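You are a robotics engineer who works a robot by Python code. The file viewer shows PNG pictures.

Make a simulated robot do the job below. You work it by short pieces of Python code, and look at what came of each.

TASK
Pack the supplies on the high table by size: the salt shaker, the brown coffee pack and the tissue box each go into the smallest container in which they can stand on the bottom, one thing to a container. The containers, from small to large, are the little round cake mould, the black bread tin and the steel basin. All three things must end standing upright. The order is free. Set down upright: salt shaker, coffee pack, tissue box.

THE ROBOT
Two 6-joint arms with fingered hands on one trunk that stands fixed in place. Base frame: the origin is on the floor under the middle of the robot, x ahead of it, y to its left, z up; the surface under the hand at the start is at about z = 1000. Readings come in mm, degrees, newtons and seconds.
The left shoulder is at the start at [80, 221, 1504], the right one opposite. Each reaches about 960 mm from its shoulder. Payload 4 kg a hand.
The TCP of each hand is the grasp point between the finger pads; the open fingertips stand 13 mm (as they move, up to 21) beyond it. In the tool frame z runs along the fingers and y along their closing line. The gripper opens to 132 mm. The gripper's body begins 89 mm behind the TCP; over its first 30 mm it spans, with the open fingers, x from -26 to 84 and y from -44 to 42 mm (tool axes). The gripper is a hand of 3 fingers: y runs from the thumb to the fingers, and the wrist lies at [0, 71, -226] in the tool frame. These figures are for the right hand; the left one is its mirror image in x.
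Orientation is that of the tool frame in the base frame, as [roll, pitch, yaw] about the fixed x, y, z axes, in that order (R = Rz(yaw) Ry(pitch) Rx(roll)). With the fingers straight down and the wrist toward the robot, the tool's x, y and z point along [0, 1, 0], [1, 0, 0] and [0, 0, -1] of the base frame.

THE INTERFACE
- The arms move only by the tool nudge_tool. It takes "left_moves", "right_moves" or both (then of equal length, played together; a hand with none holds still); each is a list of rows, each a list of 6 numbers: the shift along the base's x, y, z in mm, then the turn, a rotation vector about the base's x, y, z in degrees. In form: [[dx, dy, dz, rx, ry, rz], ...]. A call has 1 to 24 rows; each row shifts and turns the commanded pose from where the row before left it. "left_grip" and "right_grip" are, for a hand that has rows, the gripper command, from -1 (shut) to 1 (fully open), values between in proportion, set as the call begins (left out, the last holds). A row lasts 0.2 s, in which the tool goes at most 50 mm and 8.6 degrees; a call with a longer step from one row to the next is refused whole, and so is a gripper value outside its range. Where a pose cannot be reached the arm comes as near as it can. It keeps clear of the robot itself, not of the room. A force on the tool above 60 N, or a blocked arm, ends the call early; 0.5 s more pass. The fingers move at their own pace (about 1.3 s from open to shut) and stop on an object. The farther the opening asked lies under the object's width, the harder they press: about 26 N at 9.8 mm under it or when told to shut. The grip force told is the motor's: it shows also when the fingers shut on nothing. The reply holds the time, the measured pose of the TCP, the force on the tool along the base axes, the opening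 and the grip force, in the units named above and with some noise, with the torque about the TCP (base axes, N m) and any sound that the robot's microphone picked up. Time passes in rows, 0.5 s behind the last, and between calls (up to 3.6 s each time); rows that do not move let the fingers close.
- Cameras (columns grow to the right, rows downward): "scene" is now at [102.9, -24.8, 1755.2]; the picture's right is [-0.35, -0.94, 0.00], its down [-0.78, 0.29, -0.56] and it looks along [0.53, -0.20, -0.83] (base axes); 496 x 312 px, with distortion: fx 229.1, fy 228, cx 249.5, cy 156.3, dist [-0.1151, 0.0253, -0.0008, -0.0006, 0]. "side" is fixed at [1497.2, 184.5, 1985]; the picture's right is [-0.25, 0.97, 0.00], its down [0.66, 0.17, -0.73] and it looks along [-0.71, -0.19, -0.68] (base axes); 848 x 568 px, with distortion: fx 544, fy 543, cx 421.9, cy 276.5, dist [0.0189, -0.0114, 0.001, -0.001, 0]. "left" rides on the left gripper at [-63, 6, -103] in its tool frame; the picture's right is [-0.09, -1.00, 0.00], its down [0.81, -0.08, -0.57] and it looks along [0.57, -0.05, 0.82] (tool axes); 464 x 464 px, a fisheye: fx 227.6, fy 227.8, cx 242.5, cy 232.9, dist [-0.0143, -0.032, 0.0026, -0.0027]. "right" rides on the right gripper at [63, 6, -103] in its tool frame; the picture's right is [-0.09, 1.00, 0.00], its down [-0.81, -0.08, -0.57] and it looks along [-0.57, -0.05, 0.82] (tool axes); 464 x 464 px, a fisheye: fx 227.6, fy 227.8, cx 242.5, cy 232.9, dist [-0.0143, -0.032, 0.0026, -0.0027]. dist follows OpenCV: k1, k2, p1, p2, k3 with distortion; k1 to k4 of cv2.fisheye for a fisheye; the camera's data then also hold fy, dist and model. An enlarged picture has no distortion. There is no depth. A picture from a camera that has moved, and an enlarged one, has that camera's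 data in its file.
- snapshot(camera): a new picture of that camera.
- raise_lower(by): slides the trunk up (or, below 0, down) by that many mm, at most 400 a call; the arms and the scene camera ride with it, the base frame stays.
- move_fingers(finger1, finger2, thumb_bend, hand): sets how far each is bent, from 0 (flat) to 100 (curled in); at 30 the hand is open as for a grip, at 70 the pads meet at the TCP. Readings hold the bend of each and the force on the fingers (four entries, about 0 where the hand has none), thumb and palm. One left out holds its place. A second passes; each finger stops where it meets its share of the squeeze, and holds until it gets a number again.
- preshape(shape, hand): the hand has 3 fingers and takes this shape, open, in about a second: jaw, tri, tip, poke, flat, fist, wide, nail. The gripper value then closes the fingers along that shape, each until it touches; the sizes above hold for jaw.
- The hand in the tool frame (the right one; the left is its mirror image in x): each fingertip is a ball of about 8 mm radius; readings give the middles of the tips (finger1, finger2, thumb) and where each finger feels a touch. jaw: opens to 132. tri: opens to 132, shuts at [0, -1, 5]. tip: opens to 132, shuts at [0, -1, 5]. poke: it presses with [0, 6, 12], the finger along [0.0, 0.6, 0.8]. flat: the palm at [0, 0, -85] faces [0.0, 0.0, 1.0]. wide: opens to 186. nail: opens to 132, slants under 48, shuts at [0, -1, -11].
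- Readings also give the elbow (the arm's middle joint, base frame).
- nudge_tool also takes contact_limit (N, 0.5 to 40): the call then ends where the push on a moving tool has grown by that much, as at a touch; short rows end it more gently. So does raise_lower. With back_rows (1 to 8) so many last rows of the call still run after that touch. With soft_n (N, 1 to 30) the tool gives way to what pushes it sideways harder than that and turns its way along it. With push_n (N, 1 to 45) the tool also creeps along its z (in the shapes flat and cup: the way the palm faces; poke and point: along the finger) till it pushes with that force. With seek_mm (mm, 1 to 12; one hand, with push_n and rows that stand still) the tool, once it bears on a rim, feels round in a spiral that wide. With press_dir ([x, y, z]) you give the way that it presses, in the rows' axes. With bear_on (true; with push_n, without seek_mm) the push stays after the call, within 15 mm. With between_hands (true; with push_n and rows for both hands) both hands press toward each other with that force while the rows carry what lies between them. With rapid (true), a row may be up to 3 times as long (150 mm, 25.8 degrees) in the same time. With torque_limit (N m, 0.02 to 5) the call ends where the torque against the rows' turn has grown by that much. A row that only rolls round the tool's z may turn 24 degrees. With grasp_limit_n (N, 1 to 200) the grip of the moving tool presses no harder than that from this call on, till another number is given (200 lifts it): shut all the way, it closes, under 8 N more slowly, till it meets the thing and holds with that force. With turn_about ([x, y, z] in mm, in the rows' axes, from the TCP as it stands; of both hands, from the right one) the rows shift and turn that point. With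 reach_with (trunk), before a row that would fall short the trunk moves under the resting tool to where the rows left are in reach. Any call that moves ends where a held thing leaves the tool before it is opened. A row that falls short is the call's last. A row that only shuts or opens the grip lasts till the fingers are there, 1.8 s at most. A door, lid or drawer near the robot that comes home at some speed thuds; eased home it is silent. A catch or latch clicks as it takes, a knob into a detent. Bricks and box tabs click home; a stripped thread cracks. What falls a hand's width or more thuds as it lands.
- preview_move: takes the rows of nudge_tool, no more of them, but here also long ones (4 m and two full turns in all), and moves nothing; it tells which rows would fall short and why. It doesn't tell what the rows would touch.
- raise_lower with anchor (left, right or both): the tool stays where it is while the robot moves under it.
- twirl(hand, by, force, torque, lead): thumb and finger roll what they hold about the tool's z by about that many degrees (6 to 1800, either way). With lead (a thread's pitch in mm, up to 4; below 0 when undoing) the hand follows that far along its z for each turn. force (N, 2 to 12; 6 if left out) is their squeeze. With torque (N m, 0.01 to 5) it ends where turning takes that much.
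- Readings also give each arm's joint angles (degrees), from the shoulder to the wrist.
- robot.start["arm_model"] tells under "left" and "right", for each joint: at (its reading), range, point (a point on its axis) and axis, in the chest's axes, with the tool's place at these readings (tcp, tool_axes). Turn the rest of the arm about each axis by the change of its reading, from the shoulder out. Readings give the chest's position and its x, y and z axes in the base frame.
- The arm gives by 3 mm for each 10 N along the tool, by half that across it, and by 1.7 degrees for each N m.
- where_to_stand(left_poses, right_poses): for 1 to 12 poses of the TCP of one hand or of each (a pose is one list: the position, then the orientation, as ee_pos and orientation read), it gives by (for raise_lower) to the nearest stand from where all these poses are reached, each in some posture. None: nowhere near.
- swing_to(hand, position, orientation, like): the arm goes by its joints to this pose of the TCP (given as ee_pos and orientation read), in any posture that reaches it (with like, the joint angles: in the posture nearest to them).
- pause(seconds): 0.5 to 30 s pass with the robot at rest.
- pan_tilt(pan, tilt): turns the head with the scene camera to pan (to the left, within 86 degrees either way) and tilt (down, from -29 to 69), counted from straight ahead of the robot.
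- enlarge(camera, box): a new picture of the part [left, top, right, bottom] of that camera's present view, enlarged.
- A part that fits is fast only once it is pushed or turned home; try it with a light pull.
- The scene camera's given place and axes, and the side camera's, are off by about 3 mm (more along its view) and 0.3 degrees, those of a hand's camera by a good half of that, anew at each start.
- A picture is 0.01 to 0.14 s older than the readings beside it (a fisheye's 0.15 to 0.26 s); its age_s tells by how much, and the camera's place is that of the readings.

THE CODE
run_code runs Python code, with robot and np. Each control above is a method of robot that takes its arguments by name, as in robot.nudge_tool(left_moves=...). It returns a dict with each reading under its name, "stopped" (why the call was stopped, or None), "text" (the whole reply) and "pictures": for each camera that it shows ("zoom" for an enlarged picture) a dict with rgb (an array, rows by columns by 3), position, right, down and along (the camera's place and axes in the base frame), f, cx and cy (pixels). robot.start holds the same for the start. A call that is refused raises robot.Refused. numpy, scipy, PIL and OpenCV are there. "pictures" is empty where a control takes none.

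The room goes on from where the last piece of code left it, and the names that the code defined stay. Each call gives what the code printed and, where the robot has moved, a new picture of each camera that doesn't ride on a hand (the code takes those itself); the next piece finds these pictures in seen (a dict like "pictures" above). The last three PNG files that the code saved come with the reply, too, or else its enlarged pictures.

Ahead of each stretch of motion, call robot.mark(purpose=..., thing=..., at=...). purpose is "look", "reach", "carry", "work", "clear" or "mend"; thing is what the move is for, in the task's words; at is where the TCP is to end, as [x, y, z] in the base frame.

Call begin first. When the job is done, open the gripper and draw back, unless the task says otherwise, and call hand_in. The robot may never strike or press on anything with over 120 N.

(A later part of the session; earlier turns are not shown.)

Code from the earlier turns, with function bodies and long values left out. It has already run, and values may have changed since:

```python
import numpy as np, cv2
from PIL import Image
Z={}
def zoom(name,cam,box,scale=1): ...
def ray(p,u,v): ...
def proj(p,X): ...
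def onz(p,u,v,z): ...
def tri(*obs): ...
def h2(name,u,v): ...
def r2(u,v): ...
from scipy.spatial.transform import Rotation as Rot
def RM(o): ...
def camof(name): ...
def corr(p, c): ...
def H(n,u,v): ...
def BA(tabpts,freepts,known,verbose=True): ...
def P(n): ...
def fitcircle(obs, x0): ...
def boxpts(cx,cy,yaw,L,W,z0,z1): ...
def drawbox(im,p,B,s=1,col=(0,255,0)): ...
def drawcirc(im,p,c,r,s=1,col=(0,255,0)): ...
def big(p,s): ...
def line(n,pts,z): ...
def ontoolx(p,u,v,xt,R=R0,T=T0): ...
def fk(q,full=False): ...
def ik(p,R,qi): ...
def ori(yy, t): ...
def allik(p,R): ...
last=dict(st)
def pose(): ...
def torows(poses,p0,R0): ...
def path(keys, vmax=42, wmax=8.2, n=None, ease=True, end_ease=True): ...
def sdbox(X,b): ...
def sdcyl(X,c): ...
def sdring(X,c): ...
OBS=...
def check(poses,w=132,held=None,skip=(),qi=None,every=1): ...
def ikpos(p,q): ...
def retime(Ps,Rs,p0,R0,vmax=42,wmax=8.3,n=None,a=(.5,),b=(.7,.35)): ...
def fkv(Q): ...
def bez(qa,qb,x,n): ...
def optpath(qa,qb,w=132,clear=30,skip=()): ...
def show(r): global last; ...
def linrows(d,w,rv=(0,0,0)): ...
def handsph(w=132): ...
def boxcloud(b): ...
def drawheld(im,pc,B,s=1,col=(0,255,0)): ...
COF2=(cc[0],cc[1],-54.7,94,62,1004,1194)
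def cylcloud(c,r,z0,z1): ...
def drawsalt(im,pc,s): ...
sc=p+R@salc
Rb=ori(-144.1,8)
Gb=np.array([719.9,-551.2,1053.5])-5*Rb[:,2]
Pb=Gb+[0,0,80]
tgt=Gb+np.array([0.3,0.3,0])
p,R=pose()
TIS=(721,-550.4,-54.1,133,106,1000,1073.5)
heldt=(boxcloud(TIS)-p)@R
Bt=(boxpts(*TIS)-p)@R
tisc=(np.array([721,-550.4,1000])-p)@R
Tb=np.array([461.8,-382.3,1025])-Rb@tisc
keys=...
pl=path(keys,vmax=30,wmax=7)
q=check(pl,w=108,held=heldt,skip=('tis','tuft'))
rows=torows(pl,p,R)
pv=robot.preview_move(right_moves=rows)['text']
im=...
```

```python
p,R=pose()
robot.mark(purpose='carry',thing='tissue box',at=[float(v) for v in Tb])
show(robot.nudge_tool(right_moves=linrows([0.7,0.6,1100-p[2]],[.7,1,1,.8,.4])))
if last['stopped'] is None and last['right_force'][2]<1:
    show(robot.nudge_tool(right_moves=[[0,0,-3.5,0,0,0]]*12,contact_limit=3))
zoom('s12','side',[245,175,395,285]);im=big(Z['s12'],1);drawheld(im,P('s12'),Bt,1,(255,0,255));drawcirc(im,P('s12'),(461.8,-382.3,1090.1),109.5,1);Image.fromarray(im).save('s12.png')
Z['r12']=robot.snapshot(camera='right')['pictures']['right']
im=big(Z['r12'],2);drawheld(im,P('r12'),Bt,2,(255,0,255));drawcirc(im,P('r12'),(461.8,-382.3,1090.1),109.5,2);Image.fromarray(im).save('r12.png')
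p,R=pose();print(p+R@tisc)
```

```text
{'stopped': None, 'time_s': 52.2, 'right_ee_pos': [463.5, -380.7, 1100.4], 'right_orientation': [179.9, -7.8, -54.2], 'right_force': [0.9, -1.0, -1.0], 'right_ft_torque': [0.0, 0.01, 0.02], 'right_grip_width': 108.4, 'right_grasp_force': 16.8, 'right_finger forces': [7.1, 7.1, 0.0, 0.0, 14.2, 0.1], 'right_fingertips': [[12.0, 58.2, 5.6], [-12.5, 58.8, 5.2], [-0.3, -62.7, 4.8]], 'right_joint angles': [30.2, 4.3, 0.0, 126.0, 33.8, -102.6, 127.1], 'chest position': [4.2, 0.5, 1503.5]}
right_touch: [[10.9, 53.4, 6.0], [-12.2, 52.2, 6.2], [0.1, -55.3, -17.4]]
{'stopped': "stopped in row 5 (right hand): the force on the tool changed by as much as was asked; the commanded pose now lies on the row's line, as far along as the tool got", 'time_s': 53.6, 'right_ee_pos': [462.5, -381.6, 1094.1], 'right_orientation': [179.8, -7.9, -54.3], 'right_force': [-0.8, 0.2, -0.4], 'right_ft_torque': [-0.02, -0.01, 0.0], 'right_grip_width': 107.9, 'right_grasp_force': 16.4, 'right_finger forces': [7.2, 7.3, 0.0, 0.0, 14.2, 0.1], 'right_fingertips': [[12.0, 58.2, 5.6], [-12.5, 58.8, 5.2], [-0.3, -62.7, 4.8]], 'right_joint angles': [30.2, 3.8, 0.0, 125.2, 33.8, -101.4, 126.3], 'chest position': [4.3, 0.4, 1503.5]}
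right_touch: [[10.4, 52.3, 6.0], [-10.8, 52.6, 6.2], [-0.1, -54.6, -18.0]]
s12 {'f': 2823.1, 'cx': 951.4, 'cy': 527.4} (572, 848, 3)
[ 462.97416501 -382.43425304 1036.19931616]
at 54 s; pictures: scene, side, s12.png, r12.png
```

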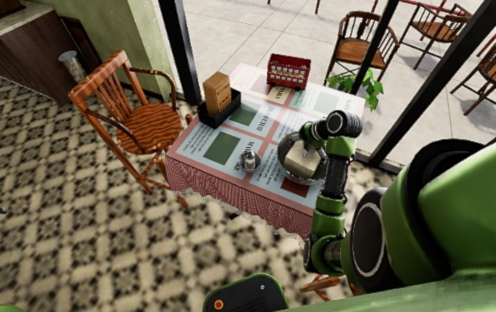

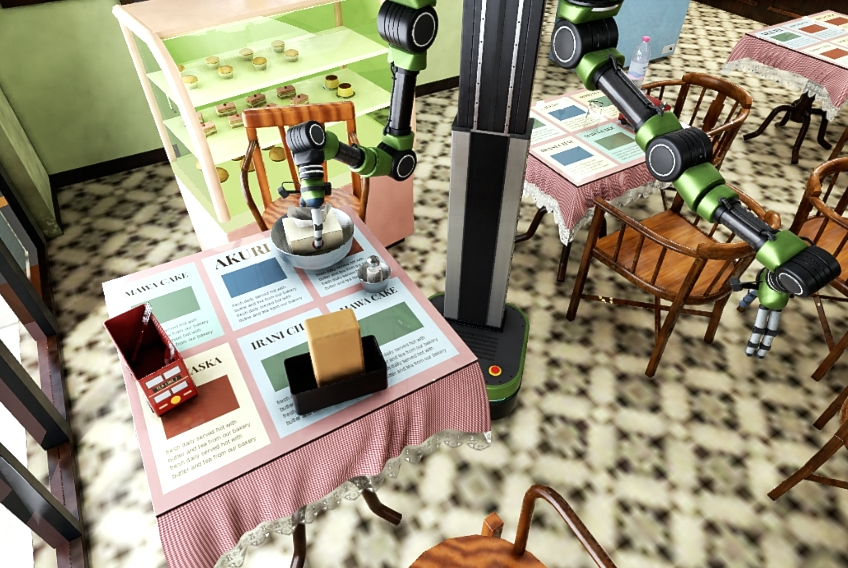

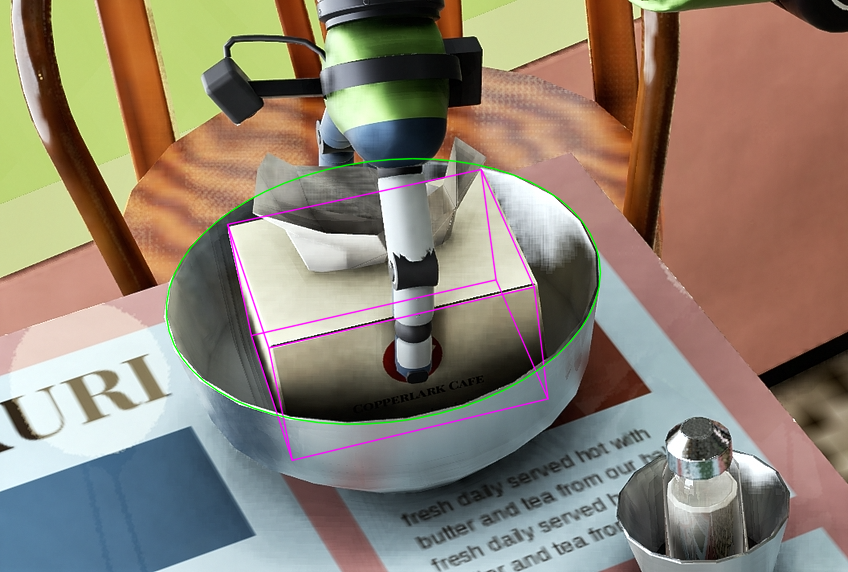

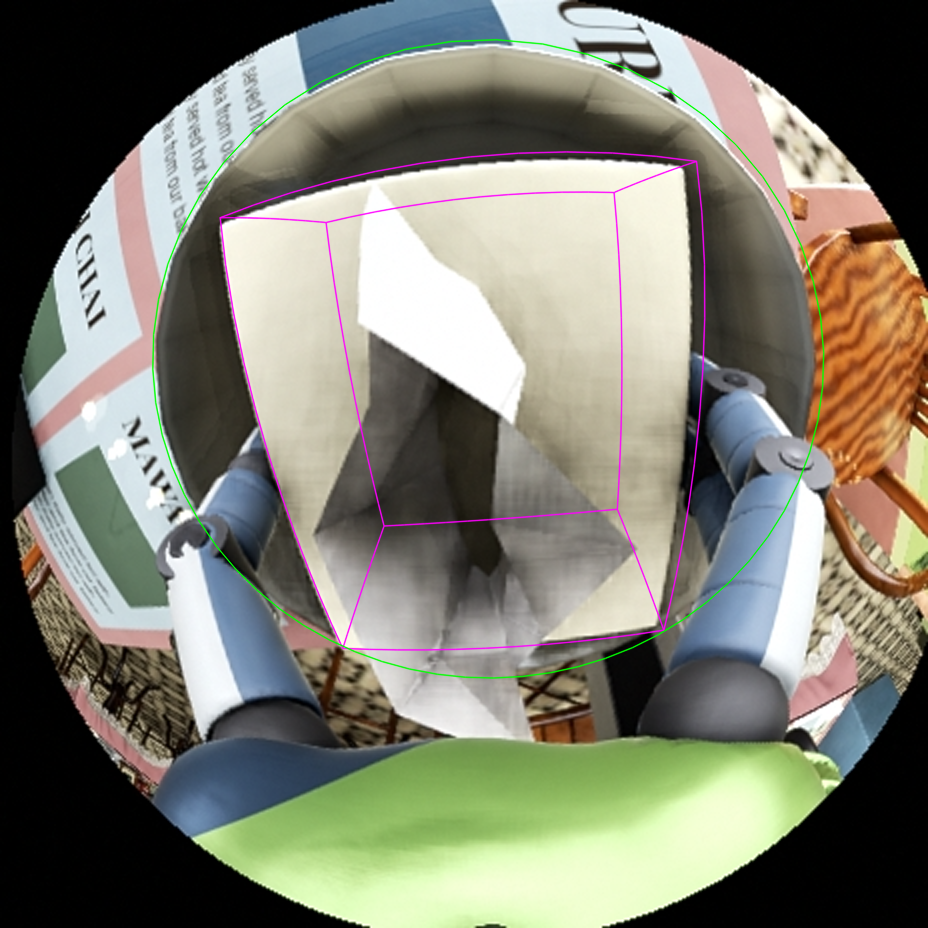

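```python
p,R=pose();tc=p+R@tisc
TIS2=(tc[0],tc[1],-54.1,133,106,1036,1110);OBS['tis']=(sdbox,TIS2);OBS['tuft']=(sdbox,(tc[0],tc[1],-54.1,115,50,1110,1178))
End=np.array([490,-440,1275.])
keys=[[*p,-144.1,8],[p[0],p[1],1150,-144.5,8],[p[0]+6,p[1]-12,1220,-152,14],[*End,-160,24]]
pl=path(keys,vmax=32,wmax=6)
check(pl)
rows=torows(pl,p,R)
pv=robot.preview_move(right_moves=rows)['text'];print(pv)
```

```text
0 [ 462. -382. 1107.] [  30.    5.  126.   34. -103.  127.] e0.0 tuft 6 
1 [ 462. -382. 1130.] [  30.    8.  128.   34. -107.  130.] e0.0 tuft 15 
2 [ 463. -382. 1161.] [  30.   11.  130.   35. -111.  134.] e0.0 tuft 29 
3 [ 465. -386. 1192.] [  29.   14.  133.   32. -113.  137.] e0.0 tuft 38 
4 [ 469. -394. 1222.] [  28.   17.  135.   28. -114.  139.] e0.0 tuft 50 
5 [ 476. -409. 1248.] [  27.   20.  136.   23. -115.  140.] e0.4 tuft 67 
6 [ 483. -425. 1263.] [  27.   23.  135.   19. -115.  138.] e0.0 tuft 79 
7 [ 488. -435. 1272.] [  27.   24.  134.   17. -114.  137.] e0.0 tuft 88 
8 [ 490. -440. 1275.] [  27.   24.  134.   16. -114.  137.] e0.0 basin 87 
every row is in reach
right fingertips at the last pose, as now bent (base frame): [[440.0, -472.0, 1273.0], [432.0, -451.0, 1263.0], [550.0, -420.0, 1269.0]]
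at 54 s; pictures: scene, side
```

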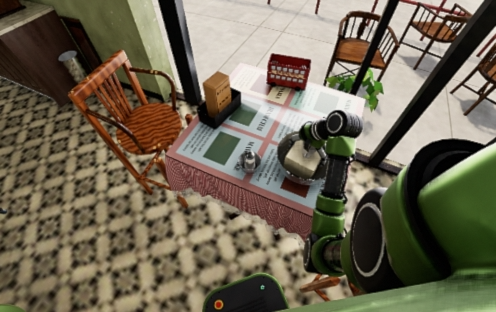

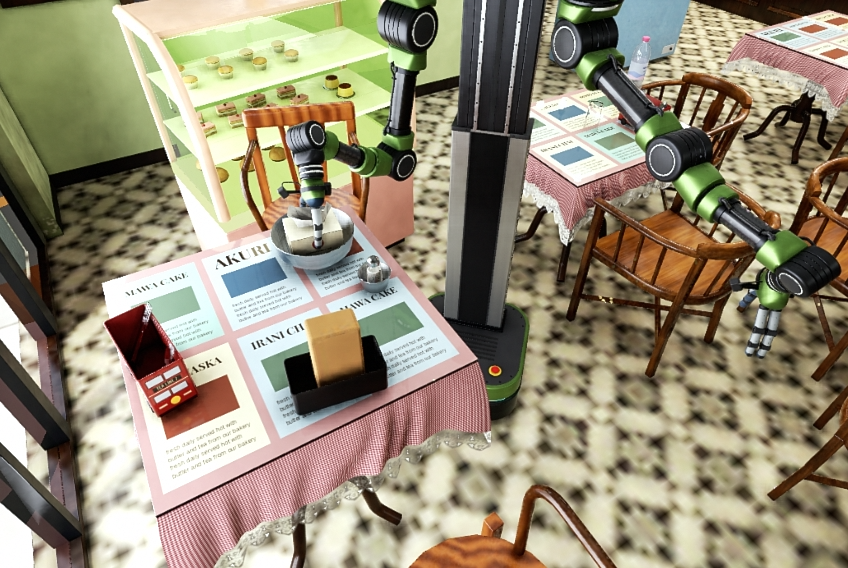

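```python
End=np.array([515,-505,1275.])
keys=[[*p,-144.1,8],[p[0],p[1],1150,-144.5,9],[p[0]+10,p[1]-18,1220,-152,19],[*End,-158,32]]
pl=path(keys,vmax=32,wmax=6)
check(pl)
rows=torows(pl,p,R)
pv=robot.preview_move(right_moves=rows)['text'];print(pv)
if 'every row is in reach' in pv:
    robot.mark(purpose='clear',thing='tissue box',at=[float(v) for v in End])
    show(robot.nudge_tool(right_moves=[[0]*6],right_grip=1))
    if last['right_grip_width']>125 and np.linalg.norm(last['right_force'])<3:
        show(robot.nudge_tool(right_moves=rows))
zoom('s13','side',[245,180,415,305]);im=big(Z['s13'],1);drawbox(im,P('s13'),boxpts(*TIS2),1,(255,0,255));drawcirc(im,P('s13'),(461.8,-382.3,1090.1),109.5,1);drawcirc(im,P('s13'),(537.1,-188.6,1044.8),42.7,1,(255,255,0));Image.fromarray(im).save('s13.png')
zoom('h13','scene',[185,60,350,200]);im=big(Z['h13'],2);drawbox(im,P('h13'),boxpts(*TIS2),2,(255,0,255));drawbox(im,P('h13'),boxpts(*COF2),2);Image.fromarray(im).save('h13.png')
zoom('s14','side',[70,180,430,430]);Image.fromarray(Z['s14']['rgb']).save('s14.png')
```

```text
0 [ 462. -382. 1106.] [  30.    5.  126.   34. -103.  127.] e0.0 tuft 6 
1 [ 462. -382. 1130.] [  30.    7.  128.   34. -106.  130.] e0.0 tuft 15 
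2 [ 463. -382. 1160.] [  30.   10.  131.   34. -110.  133.] e0.0 tuft 28 
3 [ 466. -388. 1190.] [  28.   12.  134.   30. -111.  135.] e0.0 tuft 38 
4 [ 471. -397. 1216.] [  27.   15.  136.   25. -111.  135.] e0.0 tuft 47 
5 [ 480. -415. 1239.] [  26.   17.  136.   21. -111.  134.] e0.0 tuft 60 
6 [ 489. -439. 1256.] [  27.   20.  135.   18. -110.  132.] e0.0 tuft 74 
7 [ 500. -465. 1267.] [  29.   22.  133.   17. -108.  130.] e0.0 tuft 92 
8 [ 508. -486. 1272.] [  30.   24.  130.   17. -107.  128.] e0.0 tuft 88 
9 [ 513. -499. 1274.] [  31.   25.  129.   17. -105.  126.] e0.0 tuft 87 
10 [ 515. -505. 1275.] [  32.   25.  128.   17. -105.  126.] e0.0 tuft 86 
every row is in reach
right fingertips at the last pose, as now bent (base frame): [[466.0, -539.0, 1275.0], [459.0, -520.0, 1262.0], [574.0, -483.0, 1270.0]]
{'stopped': None, 'time_s': 54.9, 'right_ee_pos': [462.5, -381.9, 1093.3], 'right_orientation': [179.7, -7.9, -54.3], 'right_force': [0.1, -0.9, -0.8], 'right_ft_torque': [-0.02, -0.02, 0.03], 'right_grip_width': 131.8, 'right_grasp_force': 0.0, 'right_finger forces': [0.1, 0.0, 0.0, 0.0, 0.0, 0.0], 'right_fingertips': [[12.2, 73.8, 4.7], [-12.7, 73.7, 5.1], [-0.5, -75.5, 3.8]], 'right_joint angles': [30.3, 3.7, 0.0, 125.2, 33.7, -101.4, 126.2], 'chest position': [4.1, 0.6, 1503.5]}
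{'stopped': None, 'time_s': 57.6, 'right_ee_pos': [515.1, -504.5, 1273.8], 'right_orientation': [179.7, -32.2, -67.9], 'right_force': [-0.2, -0.4, 0.2], 'right_ft_torque': [-0.02, 0.04, -0.01], 'right_grip_width': 131.9, 'right_grasp_force': 0.2, 'right_finger forces': [0.0, 0.0, 0.0, 0.0, 0.0, 0.0], 'right_fingertips': [[12.2, 73.8, 4.7], [-12.7, 73.7, 5.1], [-0.5, -75.5, 3.8]], 'right_joint angles': [31.9, 24.5, 0.0, 128.6, 16.9, -104.9, 125.7], 'chest position': [4.6, 0.1, 1503.5]}
s13 {'f': 2484.6, 'cx': 842.4, 'cy': 441.2} (572, 848, 3)
h13 {'f': 488.6, 'cx': 206.7, 'cy': 215.1} (312, 496, 3)
s14 {'f': 1243.9, 'cx': 813.8, 'cy': 220.9} (572, 848, 3)
at 58 s; pictures: scene, side, s13.png, h13.png, s14.png
```

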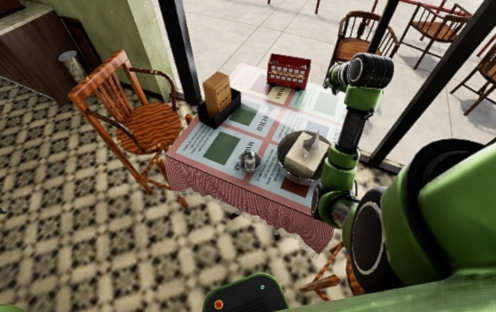

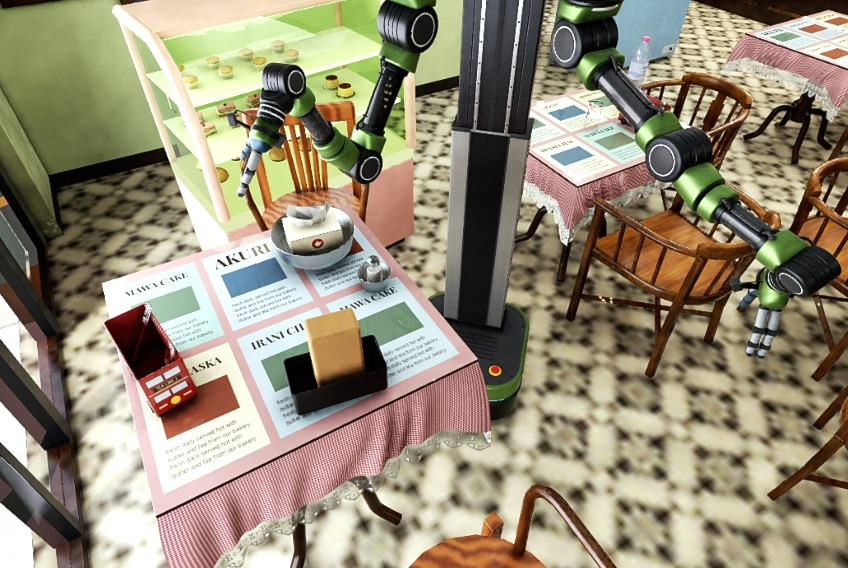

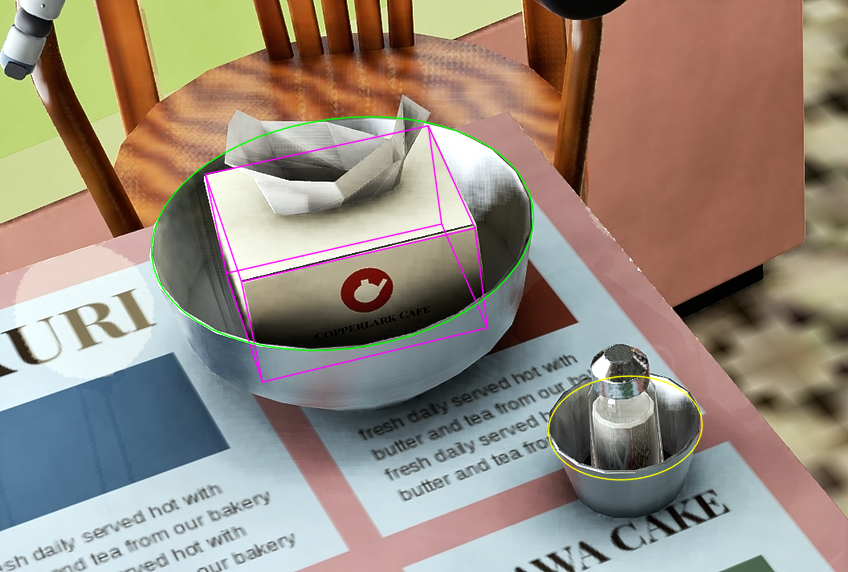

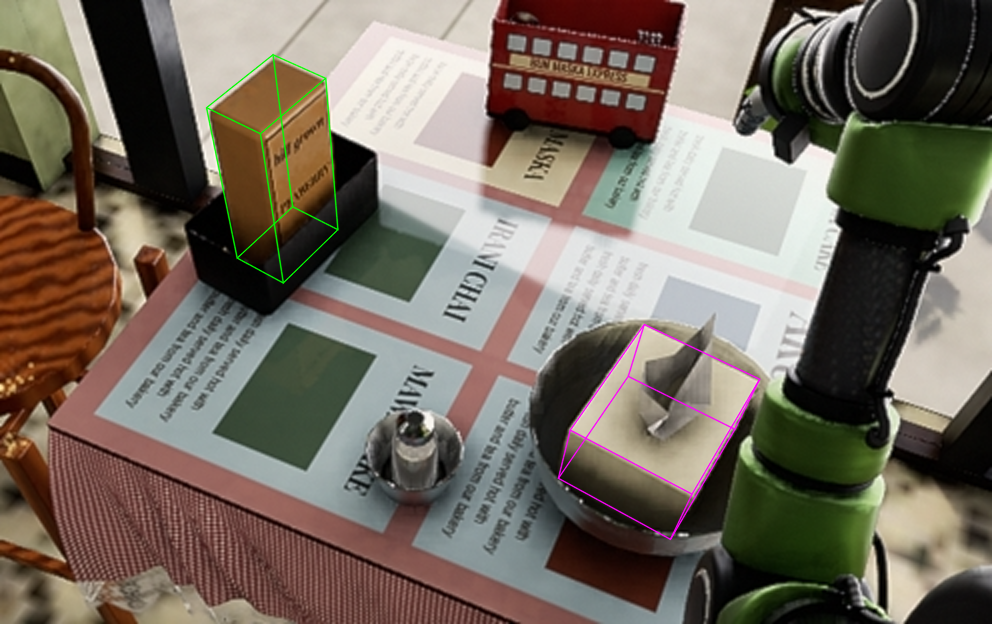

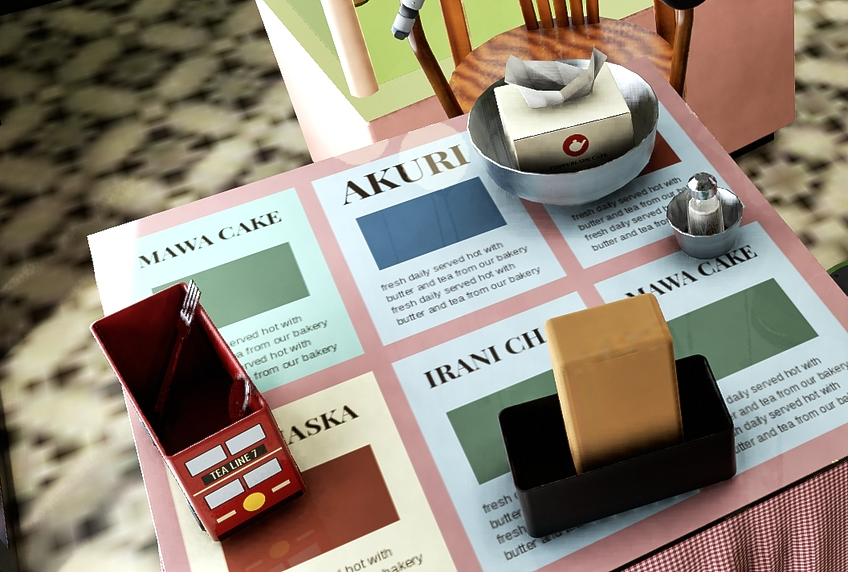

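Request:
hand_in()

```text
Handed in.
```

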